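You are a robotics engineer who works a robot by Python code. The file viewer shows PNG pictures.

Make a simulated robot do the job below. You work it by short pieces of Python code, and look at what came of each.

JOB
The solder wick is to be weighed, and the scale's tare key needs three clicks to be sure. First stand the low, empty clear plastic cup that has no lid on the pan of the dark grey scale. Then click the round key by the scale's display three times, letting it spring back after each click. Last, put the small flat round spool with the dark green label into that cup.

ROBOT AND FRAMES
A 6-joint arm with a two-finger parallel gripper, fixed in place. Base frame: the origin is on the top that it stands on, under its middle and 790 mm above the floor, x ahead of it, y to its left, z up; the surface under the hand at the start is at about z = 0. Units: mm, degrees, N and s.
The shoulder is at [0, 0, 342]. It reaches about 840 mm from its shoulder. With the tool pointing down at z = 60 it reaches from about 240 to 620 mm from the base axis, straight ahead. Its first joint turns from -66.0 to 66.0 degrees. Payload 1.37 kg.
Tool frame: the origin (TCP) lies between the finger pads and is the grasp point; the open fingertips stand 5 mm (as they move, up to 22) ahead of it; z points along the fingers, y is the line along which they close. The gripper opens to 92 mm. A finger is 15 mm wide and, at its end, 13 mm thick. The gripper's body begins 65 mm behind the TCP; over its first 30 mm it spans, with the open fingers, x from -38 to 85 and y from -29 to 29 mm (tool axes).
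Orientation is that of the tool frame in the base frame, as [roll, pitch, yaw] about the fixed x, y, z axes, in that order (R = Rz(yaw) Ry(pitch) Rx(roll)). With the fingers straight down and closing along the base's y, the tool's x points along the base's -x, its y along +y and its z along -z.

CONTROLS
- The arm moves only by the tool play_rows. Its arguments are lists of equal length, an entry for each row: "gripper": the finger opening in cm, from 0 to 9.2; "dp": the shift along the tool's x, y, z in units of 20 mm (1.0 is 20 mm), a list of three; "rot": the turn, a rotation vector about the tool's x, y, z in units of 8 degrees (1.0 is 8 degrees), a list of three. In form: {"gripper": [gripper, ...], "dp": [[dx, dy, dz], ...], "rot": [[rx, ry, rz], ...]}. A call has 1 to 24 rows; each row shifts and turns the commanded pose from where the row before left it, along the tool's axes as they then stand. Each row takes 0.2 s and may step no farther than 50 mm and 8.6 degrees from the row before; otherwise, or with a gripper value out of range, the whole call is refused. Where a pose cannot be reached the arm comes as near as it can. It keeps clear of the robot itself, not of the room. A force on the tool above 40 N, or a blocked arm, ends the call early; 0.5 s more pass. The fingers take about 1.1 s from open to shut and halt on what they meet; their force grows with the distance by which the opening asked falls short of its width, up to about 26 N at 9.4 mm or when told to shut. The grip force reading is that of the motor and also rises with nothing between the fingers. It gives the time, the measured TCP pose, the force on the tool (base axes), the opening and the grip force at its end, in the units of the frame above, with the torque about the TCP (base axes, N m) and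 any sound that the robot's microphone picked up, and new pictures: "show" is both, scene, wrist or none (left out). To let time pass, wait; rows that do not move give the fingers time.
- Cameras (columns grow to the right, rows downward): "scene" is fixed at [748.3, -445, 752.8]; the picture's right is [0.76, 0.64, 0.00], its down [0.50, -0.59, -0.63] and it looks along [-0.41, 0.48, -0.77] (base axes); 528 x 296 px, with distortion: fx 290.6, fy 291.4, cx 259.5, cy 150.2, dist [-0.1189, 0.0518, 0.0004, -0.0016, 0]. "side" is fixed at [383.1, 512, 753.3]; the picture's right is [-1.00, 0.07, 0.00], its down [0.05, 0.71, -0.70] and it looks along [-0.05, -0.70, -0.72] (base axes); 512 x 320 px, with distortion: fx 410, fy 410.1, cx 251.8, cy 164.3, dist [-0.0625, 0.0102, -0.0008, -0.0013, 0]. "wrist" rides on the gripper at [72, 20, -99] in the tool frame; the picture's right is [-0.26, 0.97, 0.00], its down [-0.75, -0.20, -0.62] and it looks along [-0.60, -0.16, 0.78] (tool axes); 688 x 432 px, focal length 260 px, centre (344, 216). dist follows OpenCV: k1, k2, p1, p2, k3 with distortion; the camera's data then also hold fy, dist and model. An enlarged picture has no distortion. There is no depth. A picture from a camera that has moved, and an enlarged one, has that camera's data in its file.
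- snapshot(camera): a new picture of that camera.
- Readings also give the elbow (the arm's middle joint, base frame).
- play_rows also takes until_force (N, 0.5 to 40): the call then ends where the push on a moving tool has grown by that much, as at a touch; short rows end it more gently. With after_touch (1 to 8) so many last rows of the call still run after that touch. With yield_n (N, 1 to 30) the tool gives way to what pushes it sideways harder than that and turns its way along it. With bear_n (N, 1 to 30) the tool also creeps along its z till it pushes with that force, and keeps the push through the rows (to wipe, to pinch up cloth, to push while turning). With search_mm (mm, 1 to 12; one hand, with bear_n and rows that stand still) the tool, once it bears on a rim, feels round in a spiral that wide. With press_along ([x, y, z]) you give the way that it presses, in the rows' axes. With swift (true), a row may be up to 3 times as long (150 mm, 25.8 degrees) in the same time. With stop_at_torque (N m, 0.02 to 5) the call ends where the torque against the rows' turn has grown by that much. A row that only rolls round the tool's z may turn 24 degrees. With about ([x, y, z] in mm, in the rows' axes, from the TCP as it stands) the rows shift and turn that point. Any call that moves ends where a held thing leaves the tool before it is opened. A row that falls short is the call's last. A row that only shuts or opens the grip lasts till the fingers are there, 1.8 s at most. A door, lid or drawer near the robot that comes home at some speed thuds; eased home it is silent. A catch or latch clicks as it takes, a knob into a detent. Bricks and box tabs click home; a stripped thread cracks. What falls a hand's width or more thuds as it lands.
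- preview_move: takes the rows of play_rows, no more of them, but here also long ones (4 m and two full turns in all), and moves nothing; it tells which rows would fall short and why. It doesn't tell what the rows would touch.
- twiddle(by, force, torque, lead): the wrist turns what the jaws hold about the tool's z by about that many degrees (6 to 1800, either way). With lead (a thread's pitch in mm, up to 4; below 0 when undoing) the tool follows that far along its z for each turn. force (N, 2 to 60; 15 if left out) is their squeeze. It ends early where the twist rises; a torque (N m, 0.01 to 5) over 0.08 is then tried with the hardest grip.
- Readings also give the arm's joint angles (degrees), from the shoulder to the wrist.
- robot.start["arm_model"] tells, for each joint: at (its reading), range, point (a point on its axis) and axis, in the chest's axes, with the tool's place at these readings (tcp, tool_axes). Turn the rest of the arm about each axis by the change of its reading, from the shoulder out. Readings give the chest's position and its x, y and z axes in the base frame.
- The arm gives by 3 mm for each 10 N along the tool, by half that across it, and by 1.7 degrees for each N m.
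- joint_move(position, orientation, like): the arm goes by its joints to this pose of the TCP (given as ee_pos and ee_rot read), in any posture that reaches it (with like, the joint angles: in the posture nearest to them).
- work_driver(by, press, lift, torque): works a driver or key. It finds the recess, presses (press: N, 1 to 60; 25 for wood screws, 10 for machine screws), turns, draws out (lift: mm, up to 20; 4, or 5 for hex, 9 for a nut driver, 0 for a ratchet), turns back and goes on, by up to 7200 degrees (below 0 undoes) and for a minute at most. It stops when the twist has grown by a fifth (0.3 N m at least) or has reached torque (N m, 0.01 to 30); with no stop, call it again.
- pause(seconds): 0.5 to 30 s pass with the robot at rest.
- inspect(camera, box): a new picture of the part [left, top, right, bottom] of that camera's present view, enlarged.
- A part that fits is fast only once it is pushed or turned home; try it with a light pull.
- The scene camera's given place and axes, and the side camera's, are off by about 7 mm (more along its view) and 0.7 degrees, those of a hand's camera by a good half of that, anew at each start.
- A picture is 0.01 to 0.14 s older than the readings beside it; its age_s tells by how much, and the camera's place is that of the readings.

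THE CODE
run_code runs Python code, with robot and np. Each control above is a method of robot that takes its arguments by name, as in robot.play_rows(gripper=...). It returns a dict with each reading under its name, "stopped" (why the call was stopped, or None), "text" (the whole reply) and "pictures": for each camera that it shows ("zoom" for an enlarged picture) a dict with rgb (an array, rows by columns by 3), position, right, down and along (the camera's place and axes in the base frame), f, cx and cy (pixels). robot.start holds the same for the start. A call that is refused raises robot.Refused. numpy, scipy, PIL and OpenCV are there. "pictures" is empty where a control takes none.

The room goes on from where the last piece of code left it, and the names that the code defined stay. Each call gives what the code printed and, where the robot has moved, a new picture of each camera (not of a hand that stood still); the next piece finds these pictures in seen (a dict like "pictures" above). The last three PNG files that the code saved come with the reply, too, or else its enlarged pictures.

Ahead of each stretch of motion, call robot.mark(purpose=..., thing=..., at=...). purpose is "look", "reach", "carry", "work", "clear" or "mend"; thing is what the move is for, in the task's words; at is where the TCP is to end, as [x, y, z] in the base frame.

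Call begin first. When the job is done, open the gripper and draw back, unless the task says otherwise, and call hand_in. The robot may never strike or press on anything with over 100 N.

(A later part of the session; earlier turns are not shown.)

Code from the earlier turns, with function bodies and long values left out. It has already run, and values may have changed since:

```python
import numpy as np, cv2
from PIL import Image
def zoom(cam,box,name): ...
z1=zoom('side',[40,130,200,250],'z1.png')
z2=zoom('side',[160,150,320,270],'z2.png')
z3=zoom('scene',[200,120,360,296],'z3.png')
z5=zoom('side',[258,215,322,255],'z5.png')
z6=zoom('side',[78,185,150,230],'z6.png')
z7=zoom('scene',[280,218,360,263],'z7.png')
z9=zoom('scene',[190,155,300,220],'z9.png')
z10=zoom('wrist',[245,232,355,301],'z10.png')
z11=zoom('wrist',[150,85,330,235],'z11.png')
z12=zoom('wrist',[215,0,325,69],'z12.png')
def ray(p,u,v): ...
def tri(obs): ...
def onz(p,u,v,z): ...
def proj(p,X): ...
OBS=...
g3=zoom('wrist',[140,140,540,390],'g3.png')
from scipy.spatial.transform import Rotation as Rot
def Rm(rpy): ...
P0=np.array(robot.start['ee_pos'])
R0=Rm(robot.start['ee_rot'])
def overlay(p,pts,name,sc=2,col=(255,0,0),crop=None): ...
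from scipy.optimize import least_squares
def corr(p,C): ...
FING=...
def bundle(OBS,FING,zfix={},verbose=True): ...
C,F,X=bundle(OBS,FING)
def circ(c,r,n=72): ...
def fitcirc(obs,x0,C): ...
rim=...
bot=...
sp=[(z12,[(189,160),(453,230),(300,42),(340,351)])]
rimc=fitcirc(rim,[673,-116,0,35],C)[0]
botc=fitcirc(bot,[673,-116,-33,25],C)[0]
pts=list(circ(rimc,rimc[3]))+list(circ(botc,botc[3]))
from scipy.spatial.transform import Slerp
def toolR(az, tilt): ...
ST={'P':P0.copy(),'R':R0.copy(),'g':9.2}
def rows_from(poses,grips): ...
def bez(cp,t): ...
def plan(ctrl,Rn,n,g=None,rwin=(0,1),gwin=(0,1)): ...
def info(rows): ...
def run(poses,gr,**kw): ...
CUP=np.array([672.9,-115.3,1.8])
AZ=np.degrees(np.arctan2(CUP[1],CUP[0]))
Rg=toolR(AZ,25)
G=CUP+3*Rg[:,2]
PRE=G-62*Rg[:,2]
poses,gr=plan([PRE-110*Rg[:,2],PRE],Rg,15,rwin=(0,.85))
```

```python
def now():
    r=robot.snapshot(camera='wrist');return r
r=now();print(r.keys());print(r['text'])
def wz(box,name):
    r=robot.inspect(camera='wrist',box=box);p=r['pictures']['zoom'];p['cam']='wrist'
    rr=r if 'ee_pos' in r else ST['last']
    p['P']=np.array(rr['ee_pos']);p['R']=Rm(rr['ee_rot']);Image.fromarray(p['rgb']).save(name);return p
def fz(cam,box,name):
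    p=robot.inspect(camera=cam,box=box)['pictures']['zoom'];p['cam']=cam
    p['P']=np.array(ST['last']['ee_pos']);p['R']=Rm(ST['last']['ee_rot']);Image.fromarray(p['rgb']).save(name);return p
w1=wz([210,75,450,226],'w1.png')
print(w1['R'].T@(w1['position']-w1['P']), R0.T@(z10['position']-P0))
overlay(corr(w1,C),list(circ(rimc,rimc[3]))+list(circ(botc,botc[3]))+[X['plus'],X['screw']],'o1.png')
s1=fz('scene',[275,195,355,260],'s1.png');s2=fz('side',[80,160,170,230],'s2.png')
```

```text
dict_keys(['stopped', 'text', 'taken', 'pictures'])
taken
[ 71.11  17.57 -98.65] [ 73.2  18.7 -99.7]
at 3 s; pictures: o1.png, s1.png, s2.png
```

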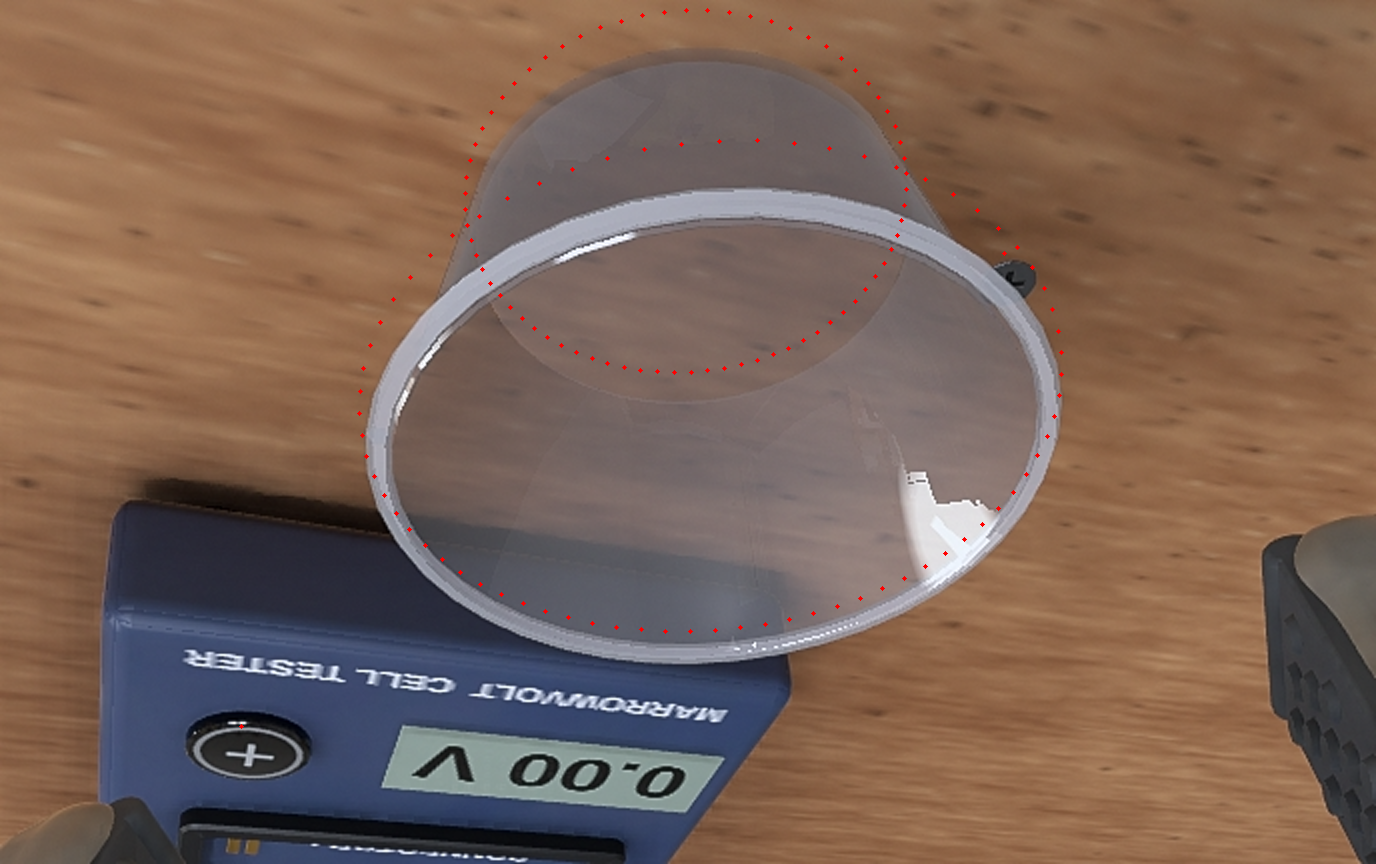

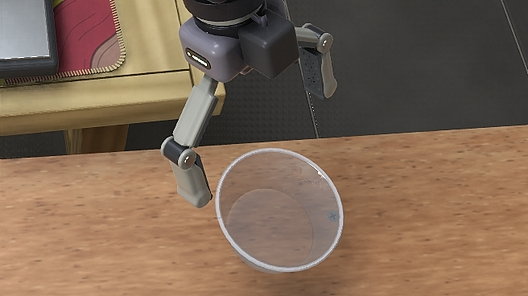

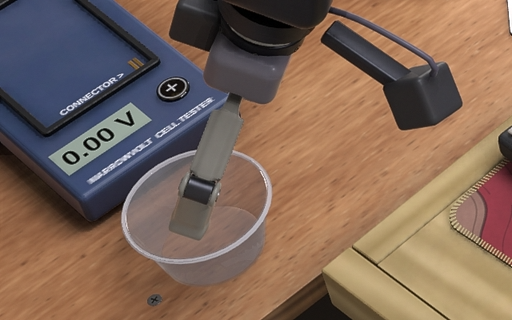

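```python
OBS['plus']+=[(w1,124.3,377),(s2,171.5,88)]
OBS['screw']+=[(w1,507.5,140),(s2,154,299.5)]
OBS.pop('cuprim',None)
OBS['pan3']=OBS['pan3'][:2]
OBS['tdA']=[(w1,200,362.5),(s2,51,157),(z10,203,323),(z3,324,253)][:3]
FING2=FING+[('piv',-1,-1,s1,187,158),('piv',-1,1,s1,325.5,42.5)]
OBS.pop('tdA')
C,F,X=bundle(OBS,FING2)
rim2=rim+[(w1,[(183,225),(530,200),(375,93.5),(345,331.5),(250,125),(470,288)])]
bot2=bot+[(w1,[(345,24),(340,201),(255,150+5),(450,130)])]
rimc,s=fitcirc(rim2,[673,-116,0,35],C);print(rimc,s)
botc,s=fitcirc(bot2,[673,-116,-33,25],C);print(botc,s)
overlay(corr(w1,C),list(circ(rimc,rimc[3]))+list(circ(botc,botc[3]))+[X['plus'],X['screw']],'o1.png')
```

```text
cost 18.14334197577554 {'side': array([-1.15,  5.28,  2.85, -0.41, -0.55,  0.02]), 'scene': array([-1.78, -1.35, -8.81,  0.4 , -0.1 ,  0.85]), 'wrist': array([-3.66,  6.16,  5.03,  0.05, -0.69, -0.31])} {'piv': array([  8.43,  55.74, -36.02]), 'tip': array([ 7.29, 46.44,  2.34])}
spool [270.87   1.19  12.  ] [[-0.2, -0.5], [0.3, 0.2], [0.0, -0.1]]
key [ 340.88 -105.92   23.85] [[0.6, 0.6], [-0.1, 0.0], [-0.1, 0.4]]
pan1 [ 344.2  -136.19   25.84] [[0.4, -2.2], [0.3, 0.0], [0.2, -0.0]]
pan2 [428.29 -52.78  25.76] [[0.1, 0.5], [-0.7, -1.0], [-0.1, 1.1]]
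pan3 [ 511.66 -136.52   25.96] [[-0.3, 1.1], [-0.6, 0.2]]
pan4 [ 428.35 -220.17   25.95] [[-0.1, -0.3], [0.3, 0.4], [0.0, -0.5]]
screw [699.13 -82.17 -27.17] [[0.1, -0.5], [0.9, -0.3], [0.8, -0.5], [-0.3, 0.1], [0.5, -0.1]]
plus [ 704.67 -206.46    0.92] [[-0.6, -0.2], [0.1, -0.5], [-0.3, 0.7], [0.0, -0.4], [0.2, -0.1]]
disp0 [389.52 -60.58  23.11] [[-1.2, 0.2], [0.2, -0.4], [-0.3, -0.3]]
piv 1 -1 wrist [0.   0.25]
piv 1 1 wrist [-0.09  0.11]
piv -1 -1 scene [ 0.04 -0.16]
piv -1 1 scene [0.55 0.45]
piv 1 1 side [ 0.16 -0.04]
tip 1 -1 wrist [ 1.11 -0.71]
tip -1 -1 wrist [-0.1  -1.13]
tip 1 1 wrist [ 0.04 -0.25]
tip -1 1 wrist [1.96 0.75]
tip 1 1 scene [-1.42  0.06]
tip -1 1 scene [-0.35 -0.16]
piv -1 -1 scene [-0.19  0.98]
piv -1 1 scene [-0.52  0.08]
[ 674.19 -115.79    7.29   38.19] 0.7673833675239738
[ 674.25 -115.58  -27.17   26.45] 0.5844722898100418
at 3 s; pictures: o1.png
```

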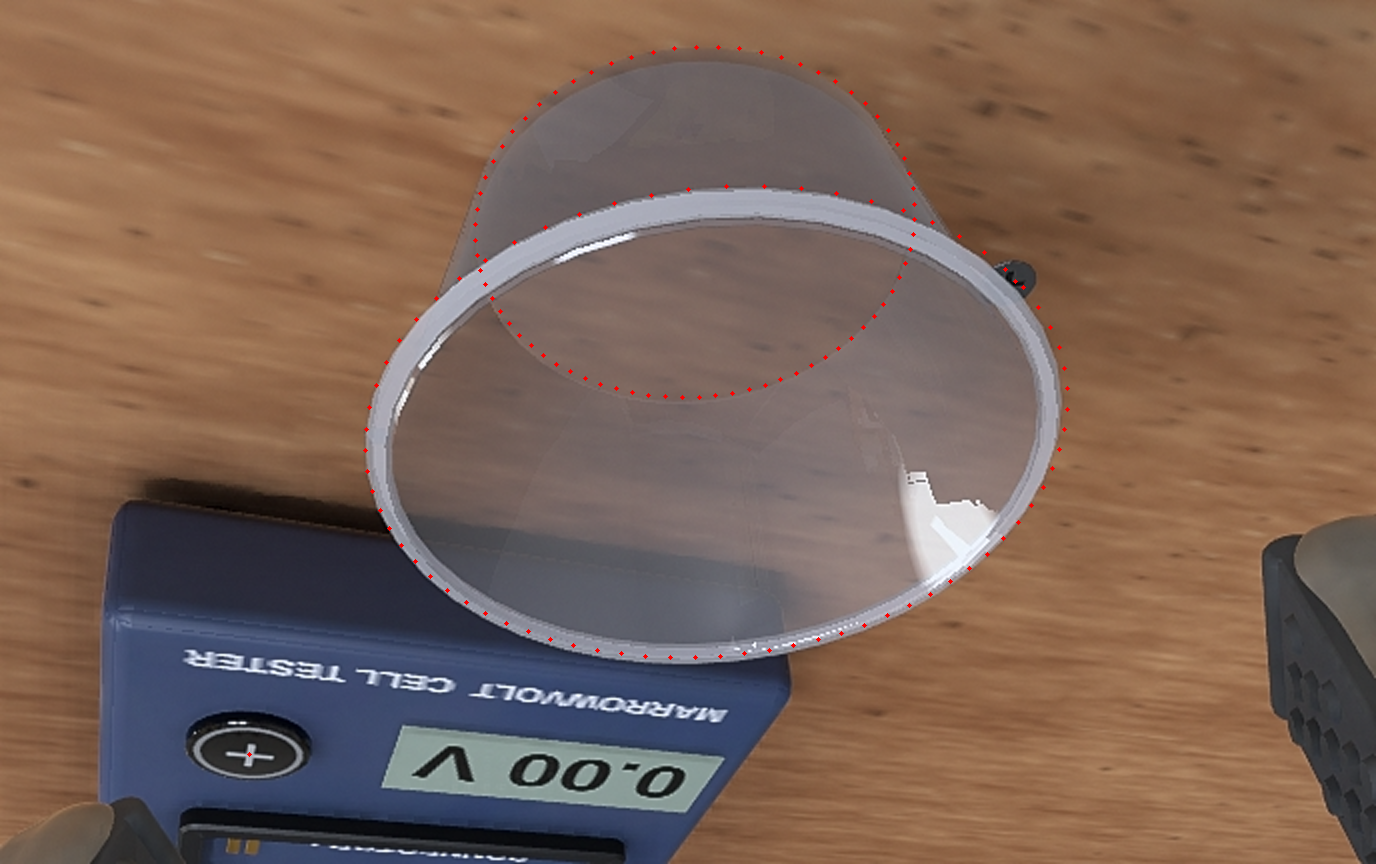

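```python
def sync():
    ST['P']=np.array(ST['last']['ee_pos'],float)
CUP=np.array([674.3,-115.7,6.8]);G=CUP+3*Rg[:,2]
sync()
print(Rg.T@(G-ST['P']))
poses,gr=plan([G],Rg,5)
robot.mark(purpose='reach',thing='low, empty clear plastic cup',at=[float(a) for a in G])
r=run(poses,gr)
w2=wz([150,100,550,351],'w2.png');s3=fz('scene',[275,200,355,265],'s3.png');s4=fz('side',[80,165,170,235],'s4.png')
```

```text
[-4.2  -0.12 61.01]
rows 5 max step 16.6 max turn 0.0
clock: 4.8
ee_pos: [675.3, -116.2, 3.0]
ee_rot: [-179.9, 24.8, 170.6]
contact_force: [-0.5, -0.4, 0.2]
wrist_torque: [0.01, -0.03, 0.03]
grip_width: 92.1
grasp_force: 0.1
joint angles: [9.7, 88.5, 0.0, 37.7, 0.0, 28.9, -0.3]
elbow: [353.7, -61.9, 321.9]
joints allow a turn about the tool's z of: [170.0, -170.0]
chest position: [0.2, -1.4, 342.7]
chest axes: [[1.0, 0.0, 0.0], [0.0, 1.0, 0.0], [0.0, 0.0, 1.0]]
err [-0.25 -0.29 -1.08]
at 5 s; pictures: scene, wrist, side, w2.png, s3.png, s4.png
```

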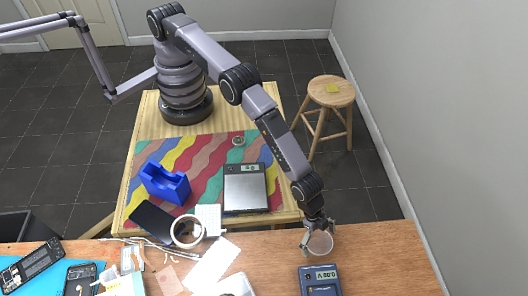

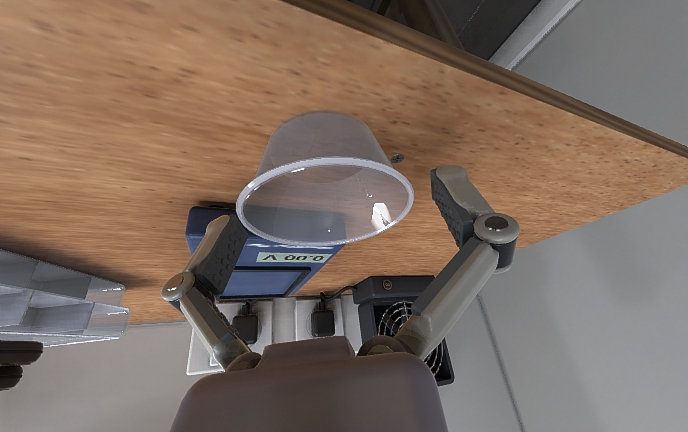

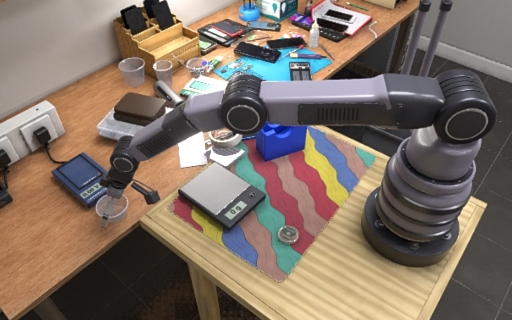

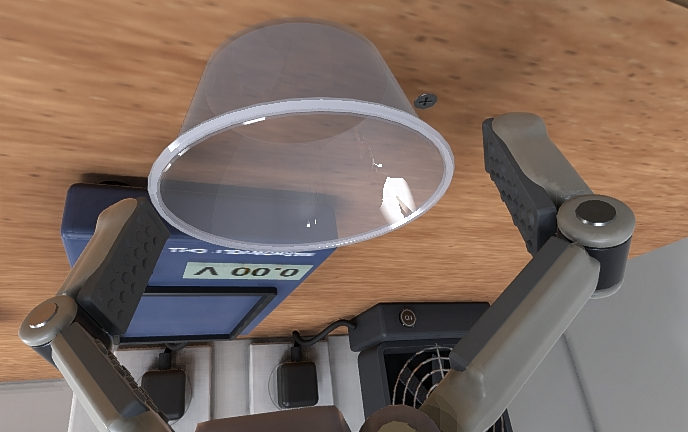

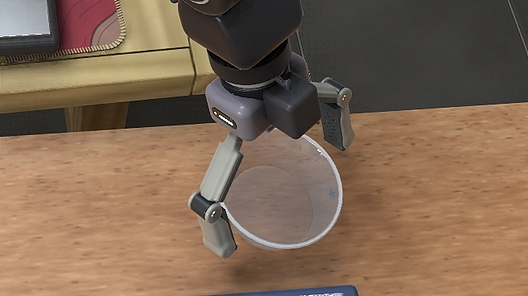

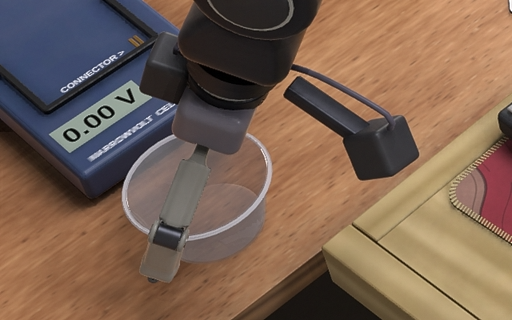

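```python
cw=corr(g3,C);HE={k:R0.T@cw[k] for k in('right','down','along')};HE['position']=R0.T@(cw['position']-P0);print(HE)
def wfix(p,P=None,R=None):
    P=p['P'] if P is None else P;R=p['R'] if R is None else R
    q=dict(p);q['position']=P+R@HE['position']
    for k in('right','down','along'):q[k]=R@HE[k]
    return q
def fitc(q,pts,r,x0):
    def res(x):
        c=proj(q,circ(x,r,1440));return [np.min(np.linalg.norm(c-pt,axis=1)) for pt in np.array(pts,float)]
    s=least_squares(res,x0,diff_step=1e-3,x_scale=1);return s.x,s.fun
q=wfix(w2)
pts=[(153,185),(449,165),(310,104),(290,247),(200,130),(420,125),(400,226),(190,228)]
x,f=fitc(q,pts,36.8,CUP);print(x,f,'tool',w2['R'].T@(x-w2['P']))
overlay(q,list(circ(x,36.8))+list(circ(x-[0,0,34.5],26.4)),'o1.png')
```

```text
{'right': array([-0.26,  0.97, -0.  ]), 'down': array([-0.75, -0.2 , -0.63]), 'along': array([-0.61, -0.16,  0.77]), 'position': array([ 69.54,  24.86, -94.67])}
[ 672.21 -116.24    6.51] [0.42 1.01 0.22 0.43 0.54 0.39 3.29 1.77] tool [ 1.29 -0.55 -4.47]
at 5 s; pictures: o1.png
```

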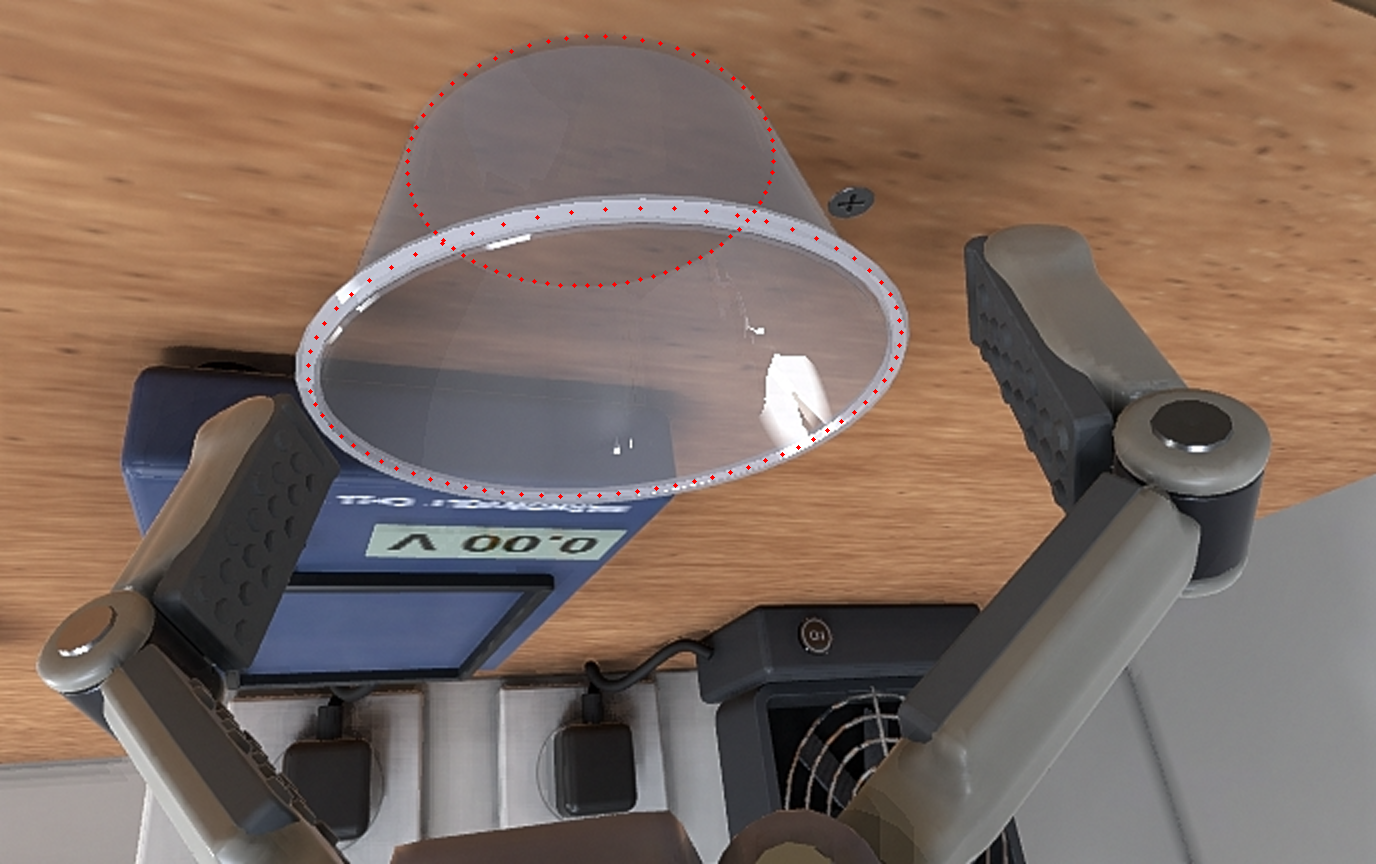

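```python
def hold(gs,**kw):
    r=robot.play_rows(gripper=[float(g) for g in gs],dp=[[0,0,0]]*len(gs),rot=[[0,0,0]]*len(gs),**kw);print(r['text']);ST['g']=gs[-1];ST['last']=r;return r
r=hold([7.1])
w3=wz([150,100,550,351],'w3.png')
```

```text
clock: 5.5
ee_pos: [675.3, -116.2, 3.0]
ee_rot: [-179.9, 24.8, 170.1]
contact_force: [0.8, 0.6, 0.0]
mean force: [0.2, -0.08, 0.08]
wrist_torque: [0.01, -0.04, -0.03]
grip_width: 71.4
grasp_force: 0.4
joint angles: [9.6, 88.5, 0.0, 37.7, -0.4, 28.9, 0.6]
elbow: [354.0, -59.9, 320.7]
joints allow a turn about the tool's z of: [170.0, -170.0]
chest position: [0.2, -1.4, 342.7]
chest axes: [[1.0, 0.0, 0.0], [0.0, 1.0, 0.0], [0.0, 0.0, 1.0]]
at 6 s; pictures: scene, wrist, side, w3.png
```

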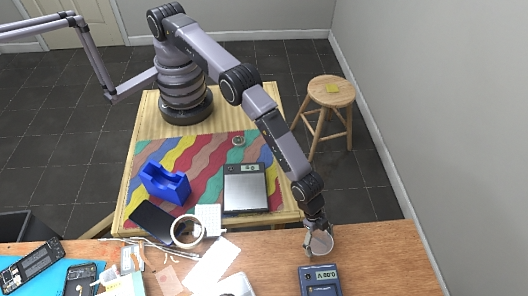

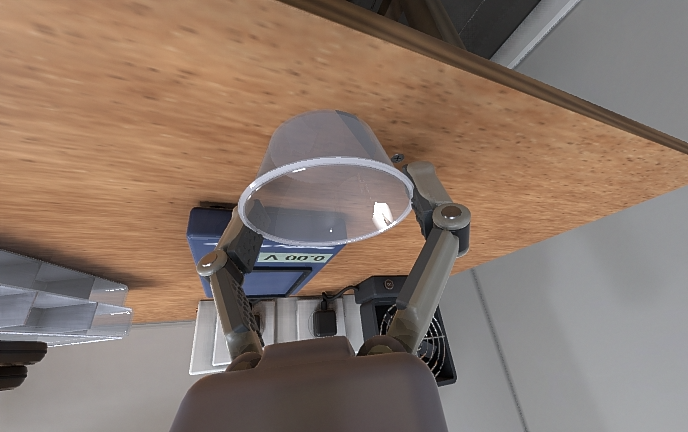

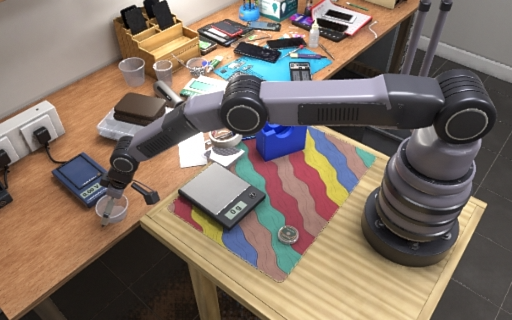

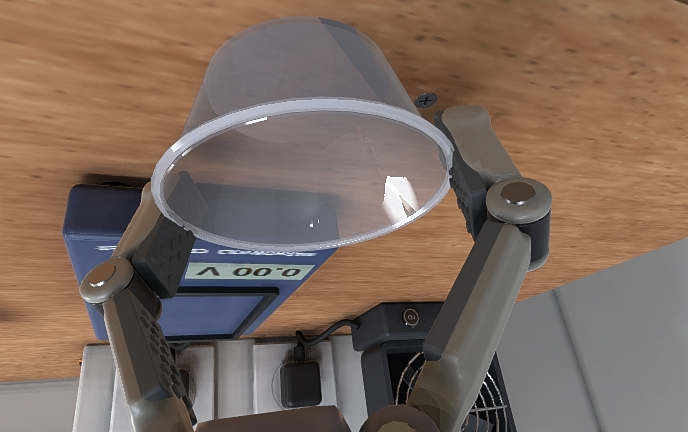

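```python
r=hold([6.7])
w3=wz([150,100,550,351],'w3.png')
```

```text
clock: 6.1
ee_pos: [675.3, -116.2, 3.5]
ee_rot: [-179.9, 24.8, 170.1]
contact_force: [-1.2, 0.7, 1.6]
mean force: [-0.05, 0.42, 0.68]
wrist_torque: [0.02, 0.01, 0.02]
grip_width: 69.8
grasp_force: 6.4
joint angles: [9.7, 88.5, 0.0, 37.8, -0.3, 28.9, 0.5]
elbow: [354.0, -59.9, 320.7]
joints allow a turn about the tool's z of: [170.0, -170.0]
chest position: [0.2, -1.4, 342.7]
chest axes: [[1.0, 0.0, 0.0], [0.0, 1.0, 0.0], [0.0, 0.0, 1.0]]
at 6 s; pictures: scene, wrist, side, w3.png
```

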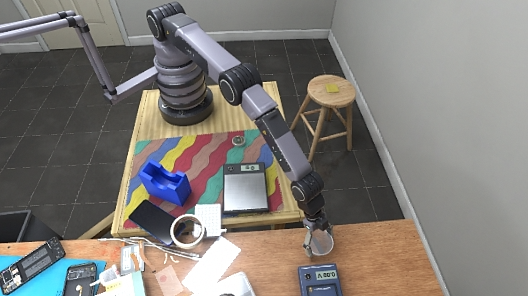

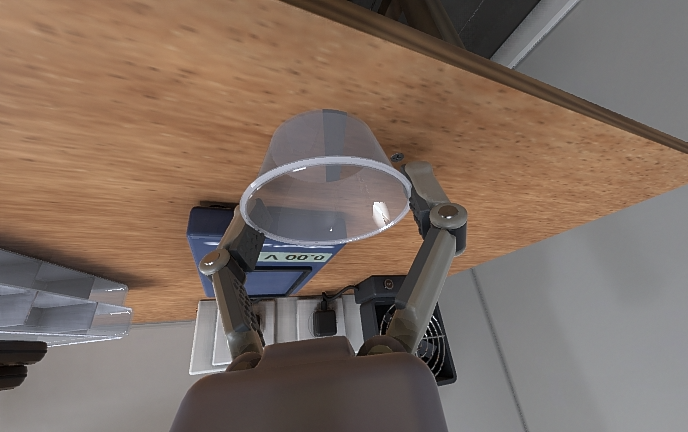

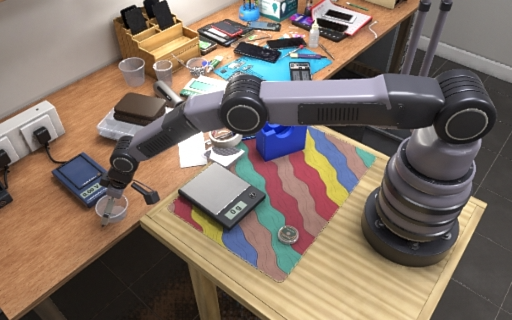

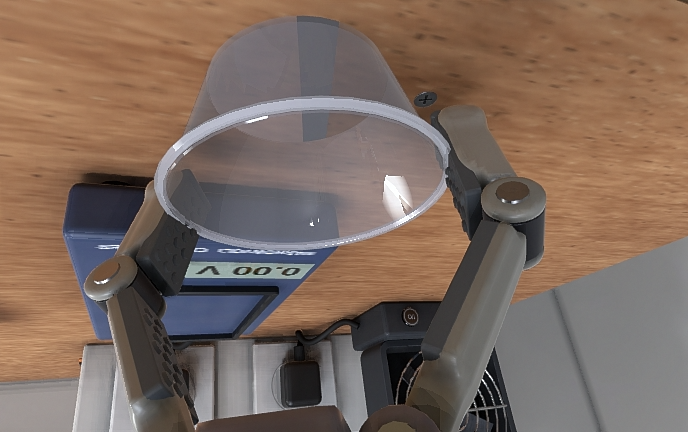

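```python
PAN=np.mean([X[k] for k in('pan1','pan2','pan3','pan4')],axis=0);print(PAN)
sync()
AZ2=np.degrees(np.arctan2(PAN[1],PAN[0]));Rp=toolR(AZ2,25)
cup_t=np.array([1.3,0,-4.3])      # rim centre in the tool frame
PL=PAN+[0,0,34.5]-Rp@cup_t;print(PL)
HV=PL+[0,0,14]
poses,gr=plan([ST['P']+[-5,0,105],HV+[0,0,60],HV],Rp,14,rwin=(.2,.9))
print(np.array([p for p,_ in poses]))
print(robot.preview_move(**rows_from(poses,gr))['text'])
robot.mark(purpose='carry',thing='low, empty clear plastic cup',at=[float(a) for a in PL])
r=run(poses,gr)
w4=wz([150,20,550,271],'w4.png');s5=fz('scene',[200,140,300,220],'s5.png');s6=fz('side',[165,140,285,230],'s6.png')
```

```text
[ 428.13 -136.41   25.88]
[ 430.98 -137.32   57.03]
[[ 674.08 -116.27   13.49]
 [ 669.6  -116.6    27.68]
 [ 659.61 -117.42   44.2 ]
 [ 643.28 -118.8    60.61]
 [ 621.43 -120.67   75.13]
 [ 595.61 -122.9    86.9 ]
 [ 567.46 -125.35   95.62]
 [ 538.53 -127.87  101.21]
 [ 510.27 -130.35  103.64]
 [ 484.07 -132.65  102.88]
 [ 461.3  -134.65   98.82]
 [ 443.6  -136.21   91.28]
 [ 433.35 -137.11   80.72]
 [ 430.98 -137.32   71.03]]
every row is in reach
rows 14 max step 29.6 max turn 1.1
clock: 9.8
ee_pos: [431.4, -137.0, 69.2]
ee_rot: [-179.9, 25.0, 162.5]
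contact_force: [-0.7, 0.5, -0.5]
wrist_torque: [0.0, -0.01, 0.0]
grip_width: 69.4
grasp_force: 5.0
joint angles: [17.5, 55.2, 0.0, 118.9, 0.5, -19.2, -0.4]
elbow: [298.2, -93.9, 520.9]
joints allow a turn about the tool's z of: [170.0, -170.0]
chest position: [0.2, -1.4, 342.7]
chest axes: [[1.0, 0.0, 0.0], [0.0, 1.0, 0.0], [0.0, 0.0, 1.0]]
err [ 0.42  0.32 -1.83]
at 10 s; pictures: scene, wrist, side, w4.png, s5.png, s6.png
```

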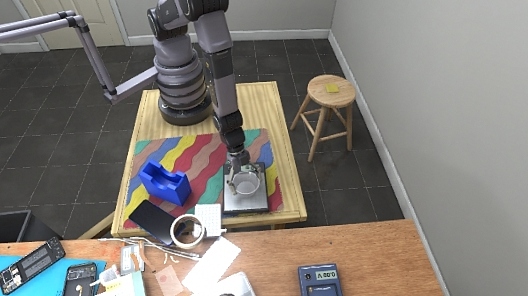

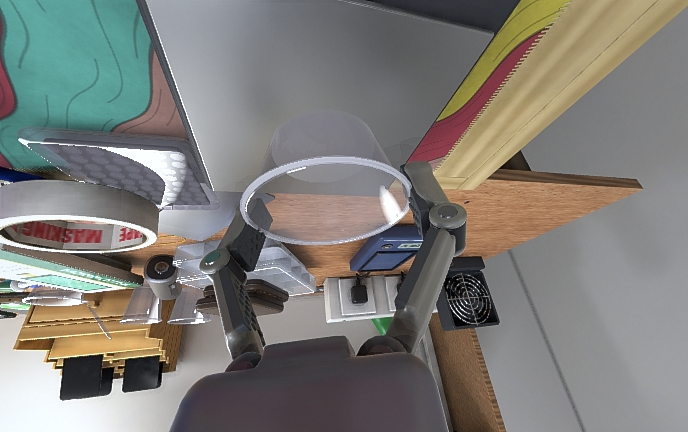

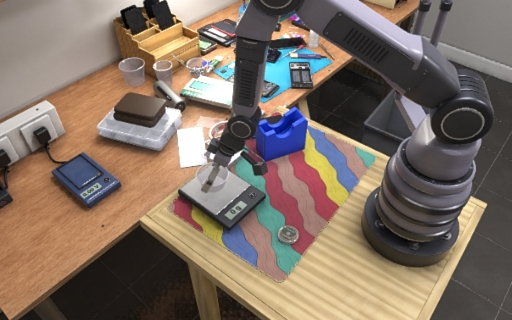

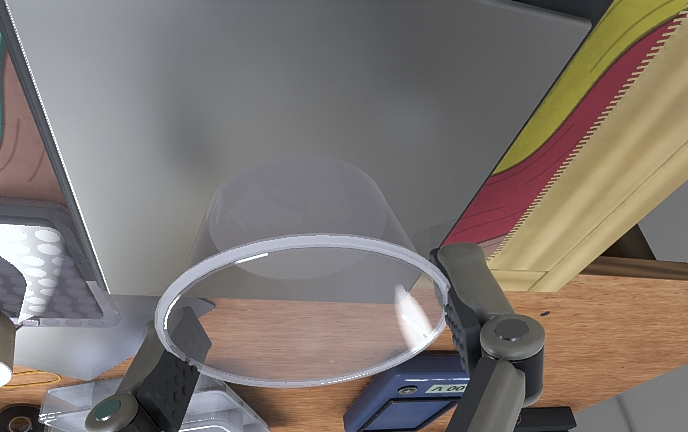

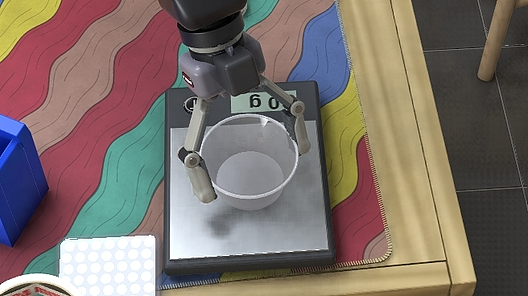

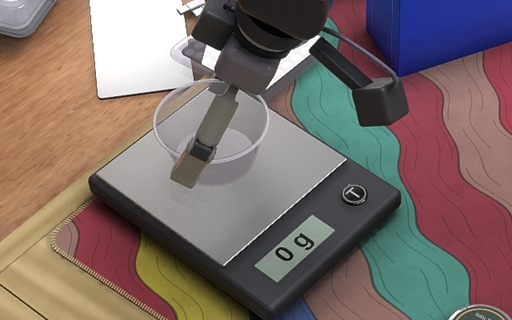

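```python
q=wfix(w4)
print(proj(q,X['pan2']),proj(q,X['pan4']))
print(tri([(q,590,22),(corr(z9,C),351,81),(corr(z2,C),191,171)]))
print(tri([(q,109,295),(corr(z9,C),171,250),(corr(z2,C),189,32)]))
sync()
T=ST['P']+[0,0,-17]
poses=[(ST['P']+[0,0,-d],Rp) for d in(4,7.5,10,12,13.5,15,16.5,18)];gr=[6.7]*len(poses)
robot.mark(purpose='carry',thing='low, empty clear plastic cup',at=[float(a) for a in PL])
r=run(poses,gr,until_force=1.5)
w5=wz([150,20,550,271],'w5.png');s6=fz('side',[165,140,285,230],'s6.png')
```

```text
[595.42  30.99] [116.74 294.24]
(array([428.09, -53.13,  24.38]), [1.2, 0.9, 1.0])
(array([ 427.57, -220.72,   26.02]), [1.7, 0.8, 1.0])
rows 8 max step 4.0 max turn 0.0
clock: 11.4
ee_pos: [433.1, -136.9, 57.9]
ee_rot: [-179.9, 25.1, 162.4]
contact_force: [-0.1, -0.2, 0.0]
wrist_torque: [0.01, -0.03, 0.03]
grip_width: 69.4
grasp_force: 5.5
joint angles: [17.5, 57.0, 0.0, 118.0, 0.4, -20.1, -0.3]
elbow: [305.4, -97.3, 511.0]
joints allow a turn about the tool's z of: [170.0, -170.0]
chest position: [0.2, -1.4, 342.7]
chest axes: [[1.0, 0.0, 0.0], [0.0, 1.0, 0.0], [0.0, 0.0, 1.0]]
stopped in row 6: the force on the tool changed by as much as was asked; the commanded pose now lies on the row's line, as far along as the tool got
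err [1.7 0.1 6.7]
at 11 s; pictures: scene, wrist, side, w5.png, s6.png
```

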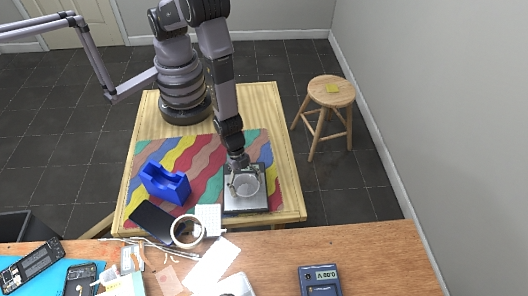

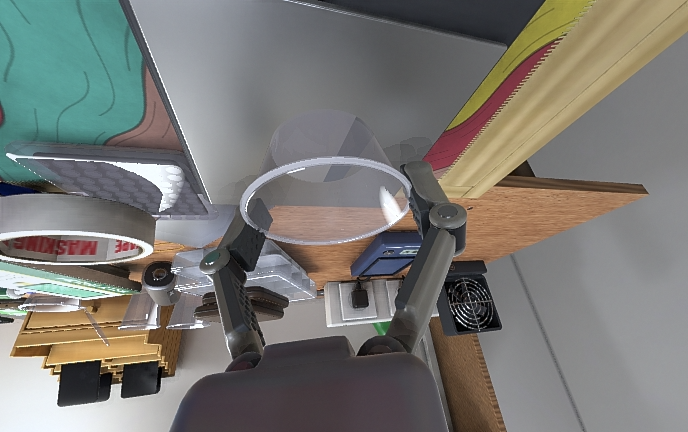

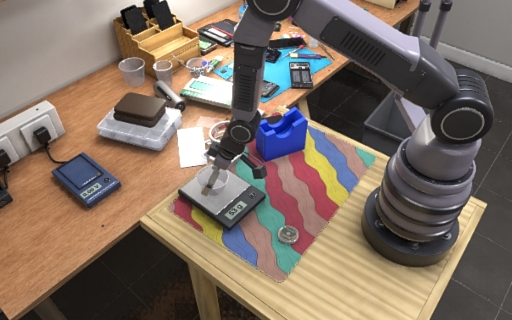

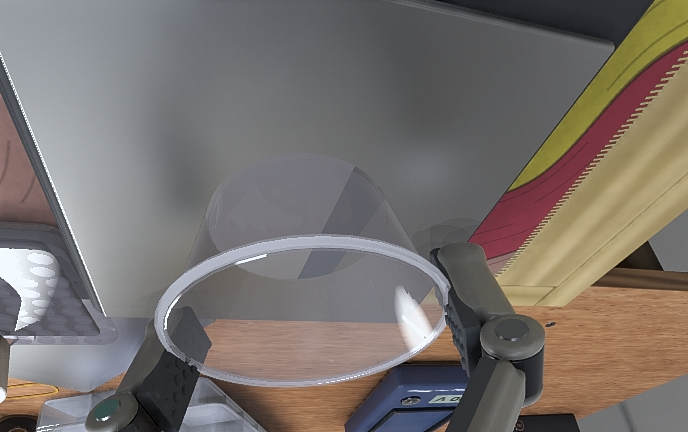

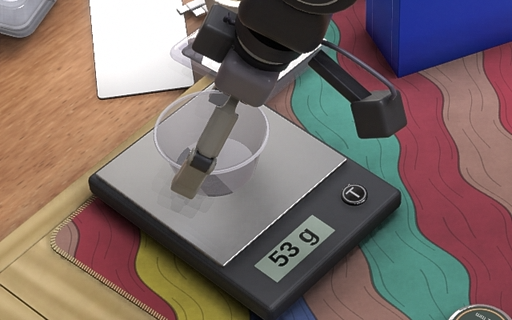

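```python
KEY=X['key'].copy();Rk=toolR(-17.5,0)
ST['R']=Rp.copy();sync()
robot.mark(purpose='clear',thing='low, empty clear plastic cup',at=[float(a) for a in ST['P']+[-12,4,45]])
r=hold([8.8])
sync()
HK=KEY+[0,0,22+22]
poses,gr=plan([ST['P']+[-16,5,75],HK+[5,-2,75],HK],Rk,13,g=0,rwin=(.2,.85),gwin=(4/13,10/13))
for (p,R),g in zip(poses,gr):
    tip=p+R[:,2]*(5+np.sqrt(5027-(g*5)**2)-54);print(p,round(g,1),tip,round(np.hypot(*(tip[:2]-[430,-136])),1))
print(robot.preview_move(**rows_from(poses,gr))['text'])
```

```text
clock: 12.2
ee_pos: [433.1, -136.9, 57.9]
ee_rot: [-179.9, 25.1, 162.4]
contact_force: [0.0, 0.1, 0.4]
mean force: [-0.09, -0.15, 0.23]
wrist_torque: [0.01, 0.01, -0.03]
grip_width: 88.1
grasp_force: 0.1
joint angles: [17.5, 57.0, 0.0, 118.0, 0.4, -20.1, -0.3]
elbow: [305.4, -97.3, 511.0]
joints allow a turn about the tool's z of: [170.0, -170.0]
chest position: [0.2, -1.4, 342.7]
chest axes: [[1.0, 0.0, 0.0], [0.0, 1.0, 0.0], [0.0, 0.0, 1.0]]
[ 431.74 -136.47   63.63] 8.8 [ 434.39 -137.32   57.66] 4.6
[ 429.17 -135.65   72.11] 8.8 [ 431.83 -136.5    66.13] 1.9
[ 424.83 -134.24   82.77] 8.8 [ 427.43 -135.07   76.77] 2.7
[ 418.02 -132.01   94.68] 8.8 [ 420.43 -132.77   88.58] 10.1
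[ 408.14 -128.74  106.32] 7.3 [ 411.85 -129.92   95.31] 19.1
[ 394.94 -124.34  115.51] 5.9 [ 398.97 -125.62  100.55] 32.7
[ 379.25 -119.07  119.37] 4.4 [ 382.84 -120.21  101.35] 49.7
[ 363.98 -113.91  115.56] 2.9 [ 366.63 -114.75   95.39] 66.8
[ 352.74 -110.08  105.54] 1.5 [ 354.3  -110.58   84.09] 79.9
[ 346.19 -107.82   93.53] 0.0 [ 346.81 -108.02   71.64] 87.8
[ 342.89 -106.66   82.48] 0.0 [ 342.91 -106.67   60.58] 91.9
[ 341.43 -106.13   73.73] 0.0 [ 341.43 -106.13   51.83] 93.5
[ 340.88 -105.92   67.85] 0.0 [ 340.88 -105.92   45.95] 94.1
every row is in reach
at 12 s; pictures: scene, wrist, side
```

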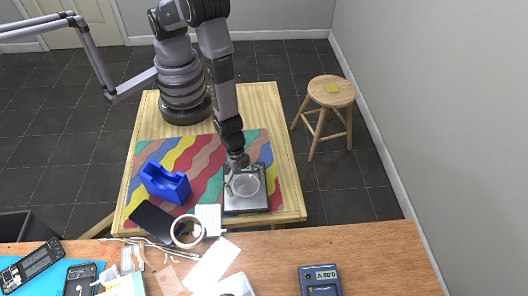

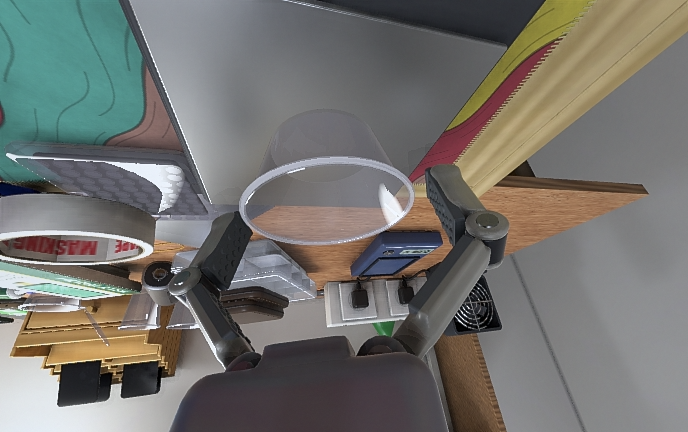

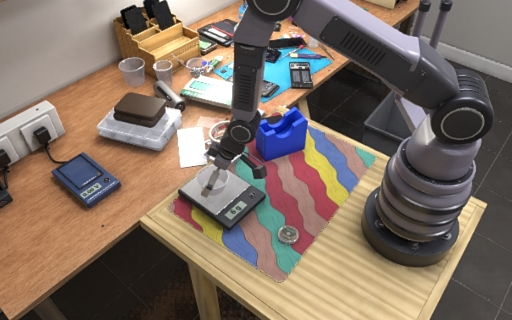

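```python
robot.mark(purpose='reach',thing="round key by the scale's display",at=[float(a) for a in HK])
r=run(poses,gr)
w6=wz([230,100,430,226],'w6.png');s7=fz('scene',[205,145,275,195],'s7.png');s8=fz('side',[215,170,285,225],'s8.png')
```

```text
rows 13 max step 17.0 max turn 4.0
clock: 15.3
ee_pos: [340.6, -106.0, 68.6]
ee_rot: [-180.0, 0.1, 162.4]
contact_force: [0.0, 0.1, -0.9]
wrist_torque: [0.0, -0.02, 0.04]
grip_width: 0.1
grasp_force: 21.4
joint angles: [17.2, 51.7, 0.0, 123.1, -0.7, 5.1, 1.0]
elbow: [284.9, -91.3, 540.2]
joints allow a turn about the tool's z of: [180.0, -180.0]
chest position: [0.2, -1.4, 342.7]
chest axes: [[1.0, 0.0, 0.0], [0.0, 1.0, 0.0], [0.0, 0.0, 1.0]]
err [-0.28 -0.08  0.75]
at 15 s; pictures: scene, wrist, side, w6.png, s7.png, s8.png
```

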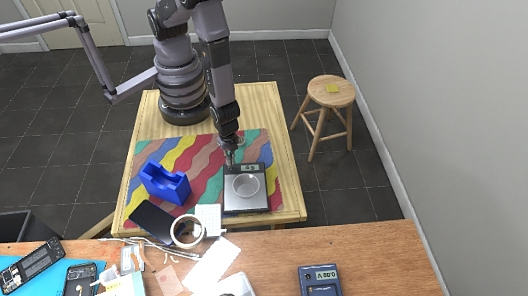

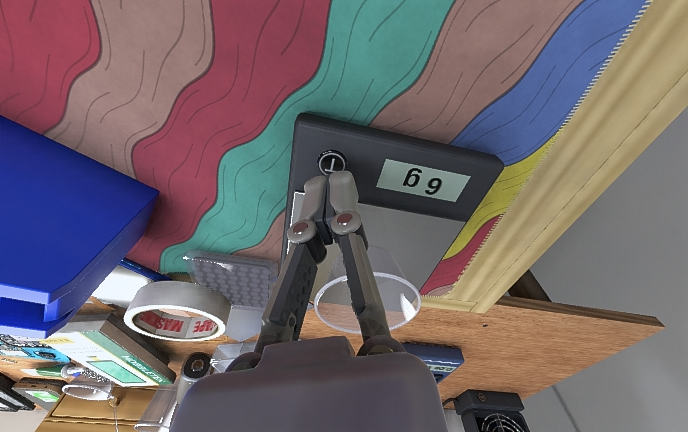

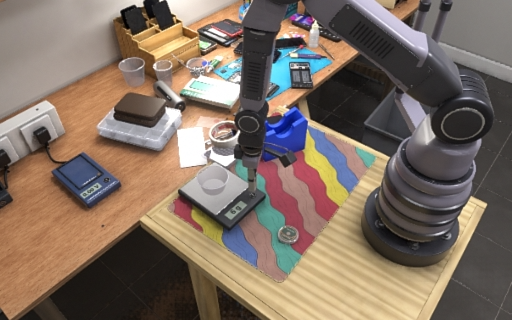

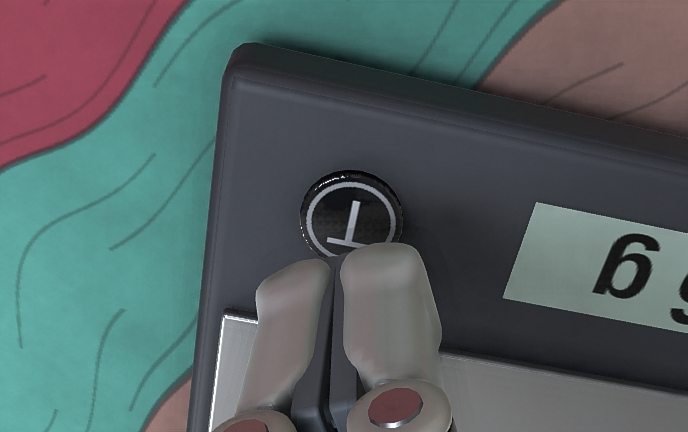

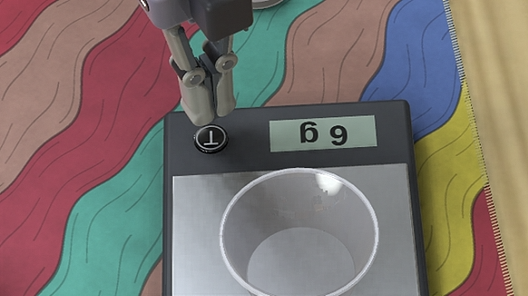

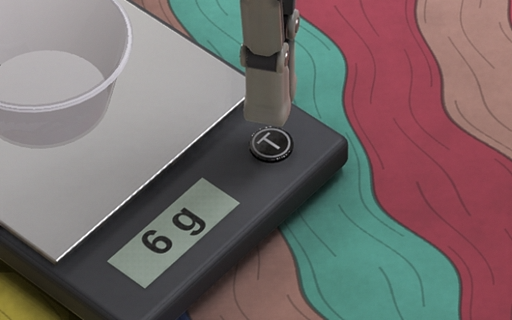

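```python
q=wfix(w6)
k,rr=tri([(q,350.5,223),(corr(s7,C),210.5,137),(corr(s8,C),271,142)]);print(k,rr,'tool',w6['R'].T@(k-w6['P']))
for z in(22,24,26):print(z,onz(q,350.5,223,z),np.linalg.norm(onz(q,300,220,z)-onz(q,404,220,z)))
tp=[w6['P']+w6['R']@np.array([x,y,z]) for x in(-7.5,7.5) for y in(-13,0,13) for z in(20,)]
overlay(q,tp+[k],'o1.png');overlay(corr(s8,C),tp+[k],'o2.png');overlay(corr(s7,C),tp+[k],'o3.png')
```

```text
[ 340.96 -106.47   24.95] [0.7, 0.5, 0.3] tool [-0.41 -0.34 43.65]
22 [ 342.06 -108.16   22.  ] 18.309031902933693
24 [ 341.21 -107.49   24.  ] 18.049602428740904
26 [ 340.35 -106.83   26.  ] 17.790172954548098
at 15 s; pictures: o1.png, o2.png, o3.png
```

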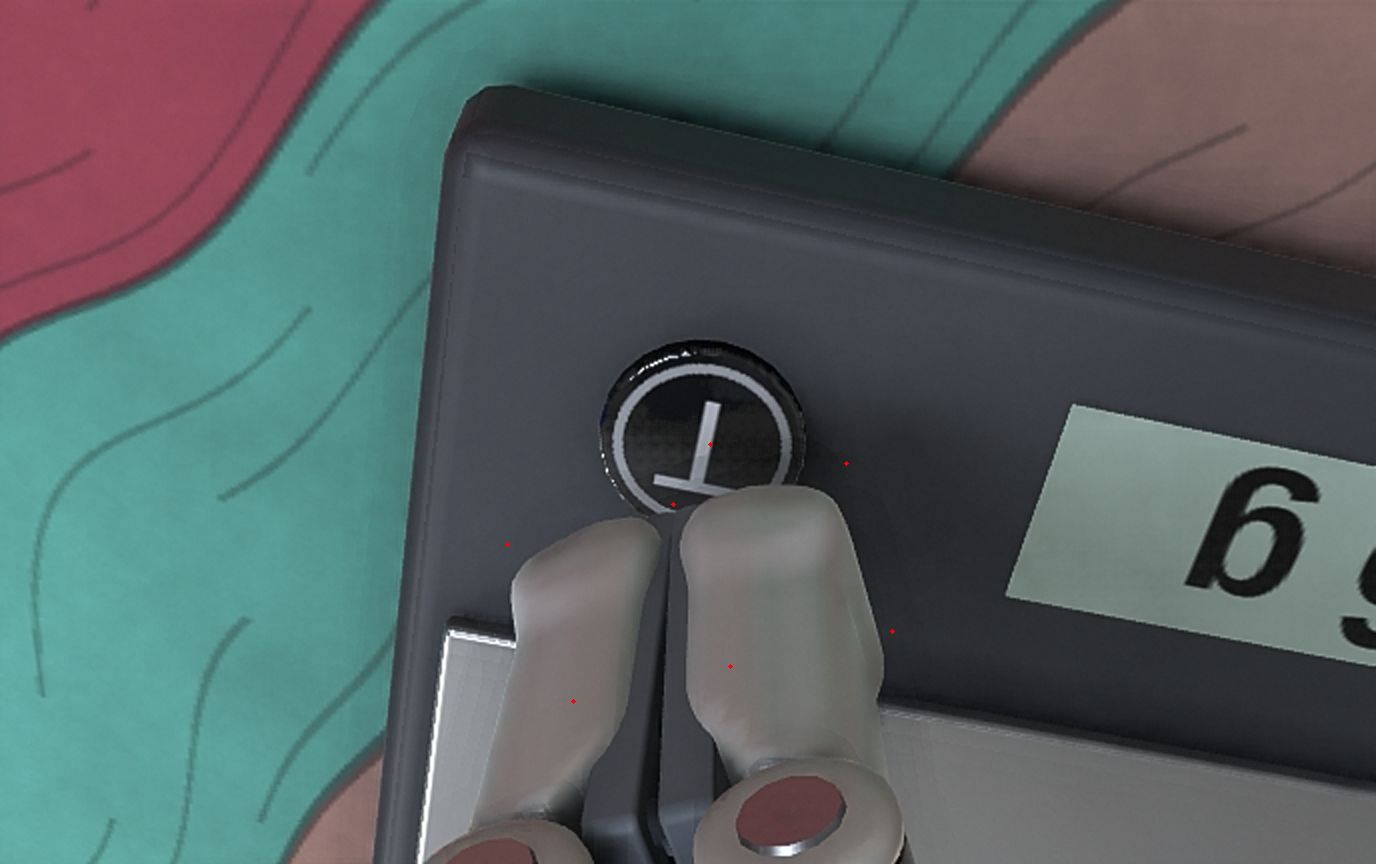

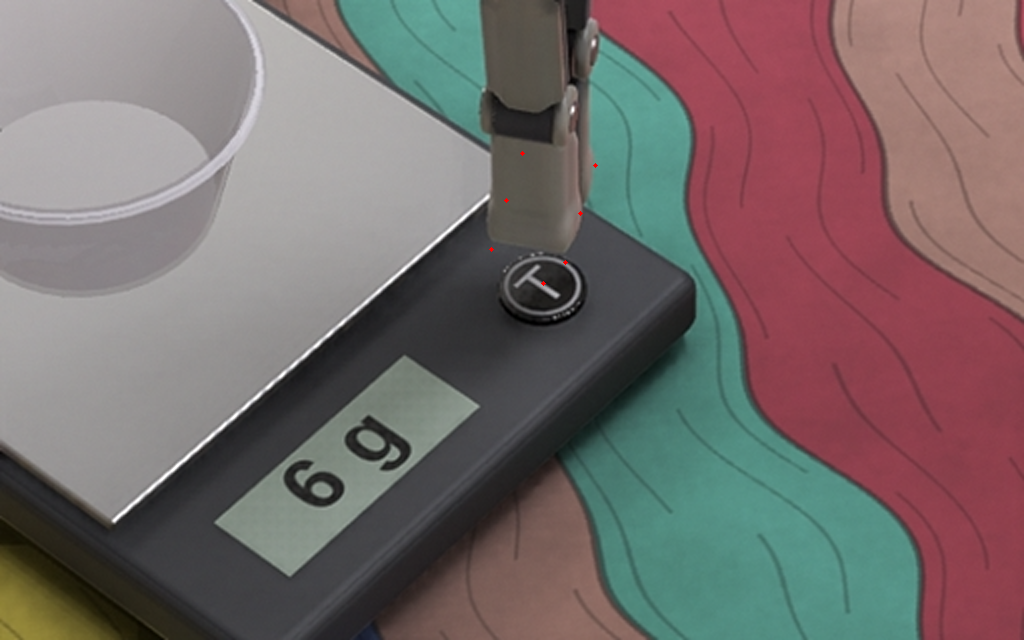

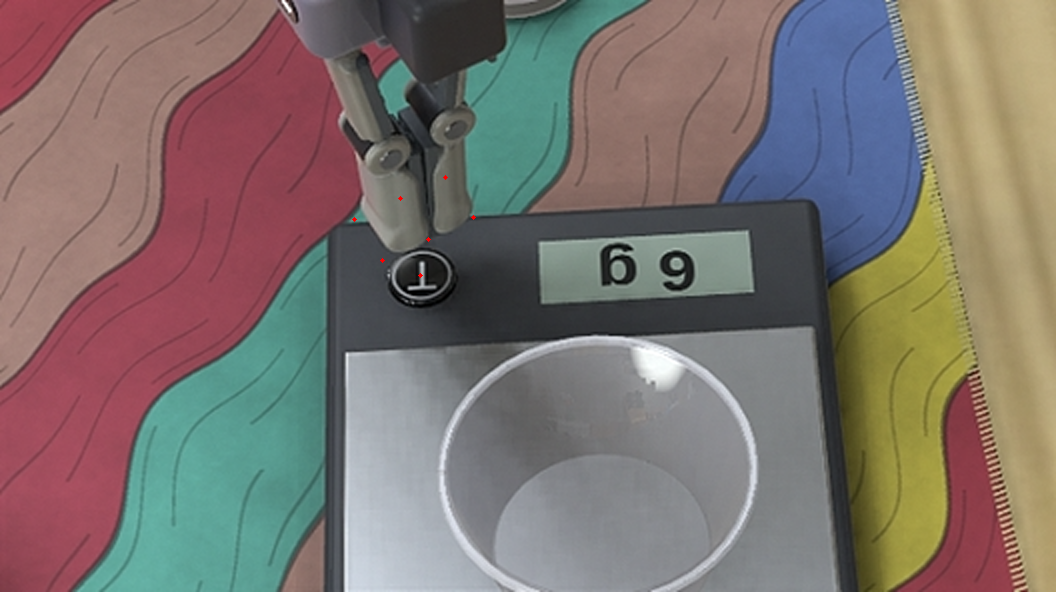

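```python
def click(down,up,force=5):
    dz=list(down)+[-u for u in up]
    r=robot.play_rows(gripper=[0]*len(dz),dp=[[0,0,d/20] for d in dz],rot=[[0,0,0]]*len(dz),until_force=force,after_touch=len(up))
    print(r['text']);ST['last']=r;return r
robot.mark(purpose='work',thing="round key by the scale's display",at=[341.0,-106.3,45.0])
r=click([5,5,5,3,2,2,2,2,2,2],[4,4])
s8=fz('side',[215,170,285,225],'s8.png');w7=wz([270,120,490,258],'w7.png')
```

```text
clock: 18.3
ee_pos: [342.0, -108.2, 51.0]
ee_rot: [-180.0, 0.1, 162.4]
contact_force: [0.2, 0.0, 0.2]
wrist_torque: [0.01, 0.0, -0.02]
grip_width: 0.1
grasp_force: 21.6
joint angles: [17.4, 54.5, 0.0, 121.9, -1.1, 3.5, 1.3]
elbow: [294.3, -93.0, 524.7]
joints allow a turn about the tool's z of: [180.0, -180.0]
a touch in row 9; it went on from row 11
chest position: [0.2, -1.4, 342.7]
chest axes: [[1.0, 0.0, 0.0], [0.0, 1.0, 0.0], [0.0, 0.0, 1.0]]
heard: click
at 18 s; pictures: scene, wrist, side, s8.png, w7.png
```

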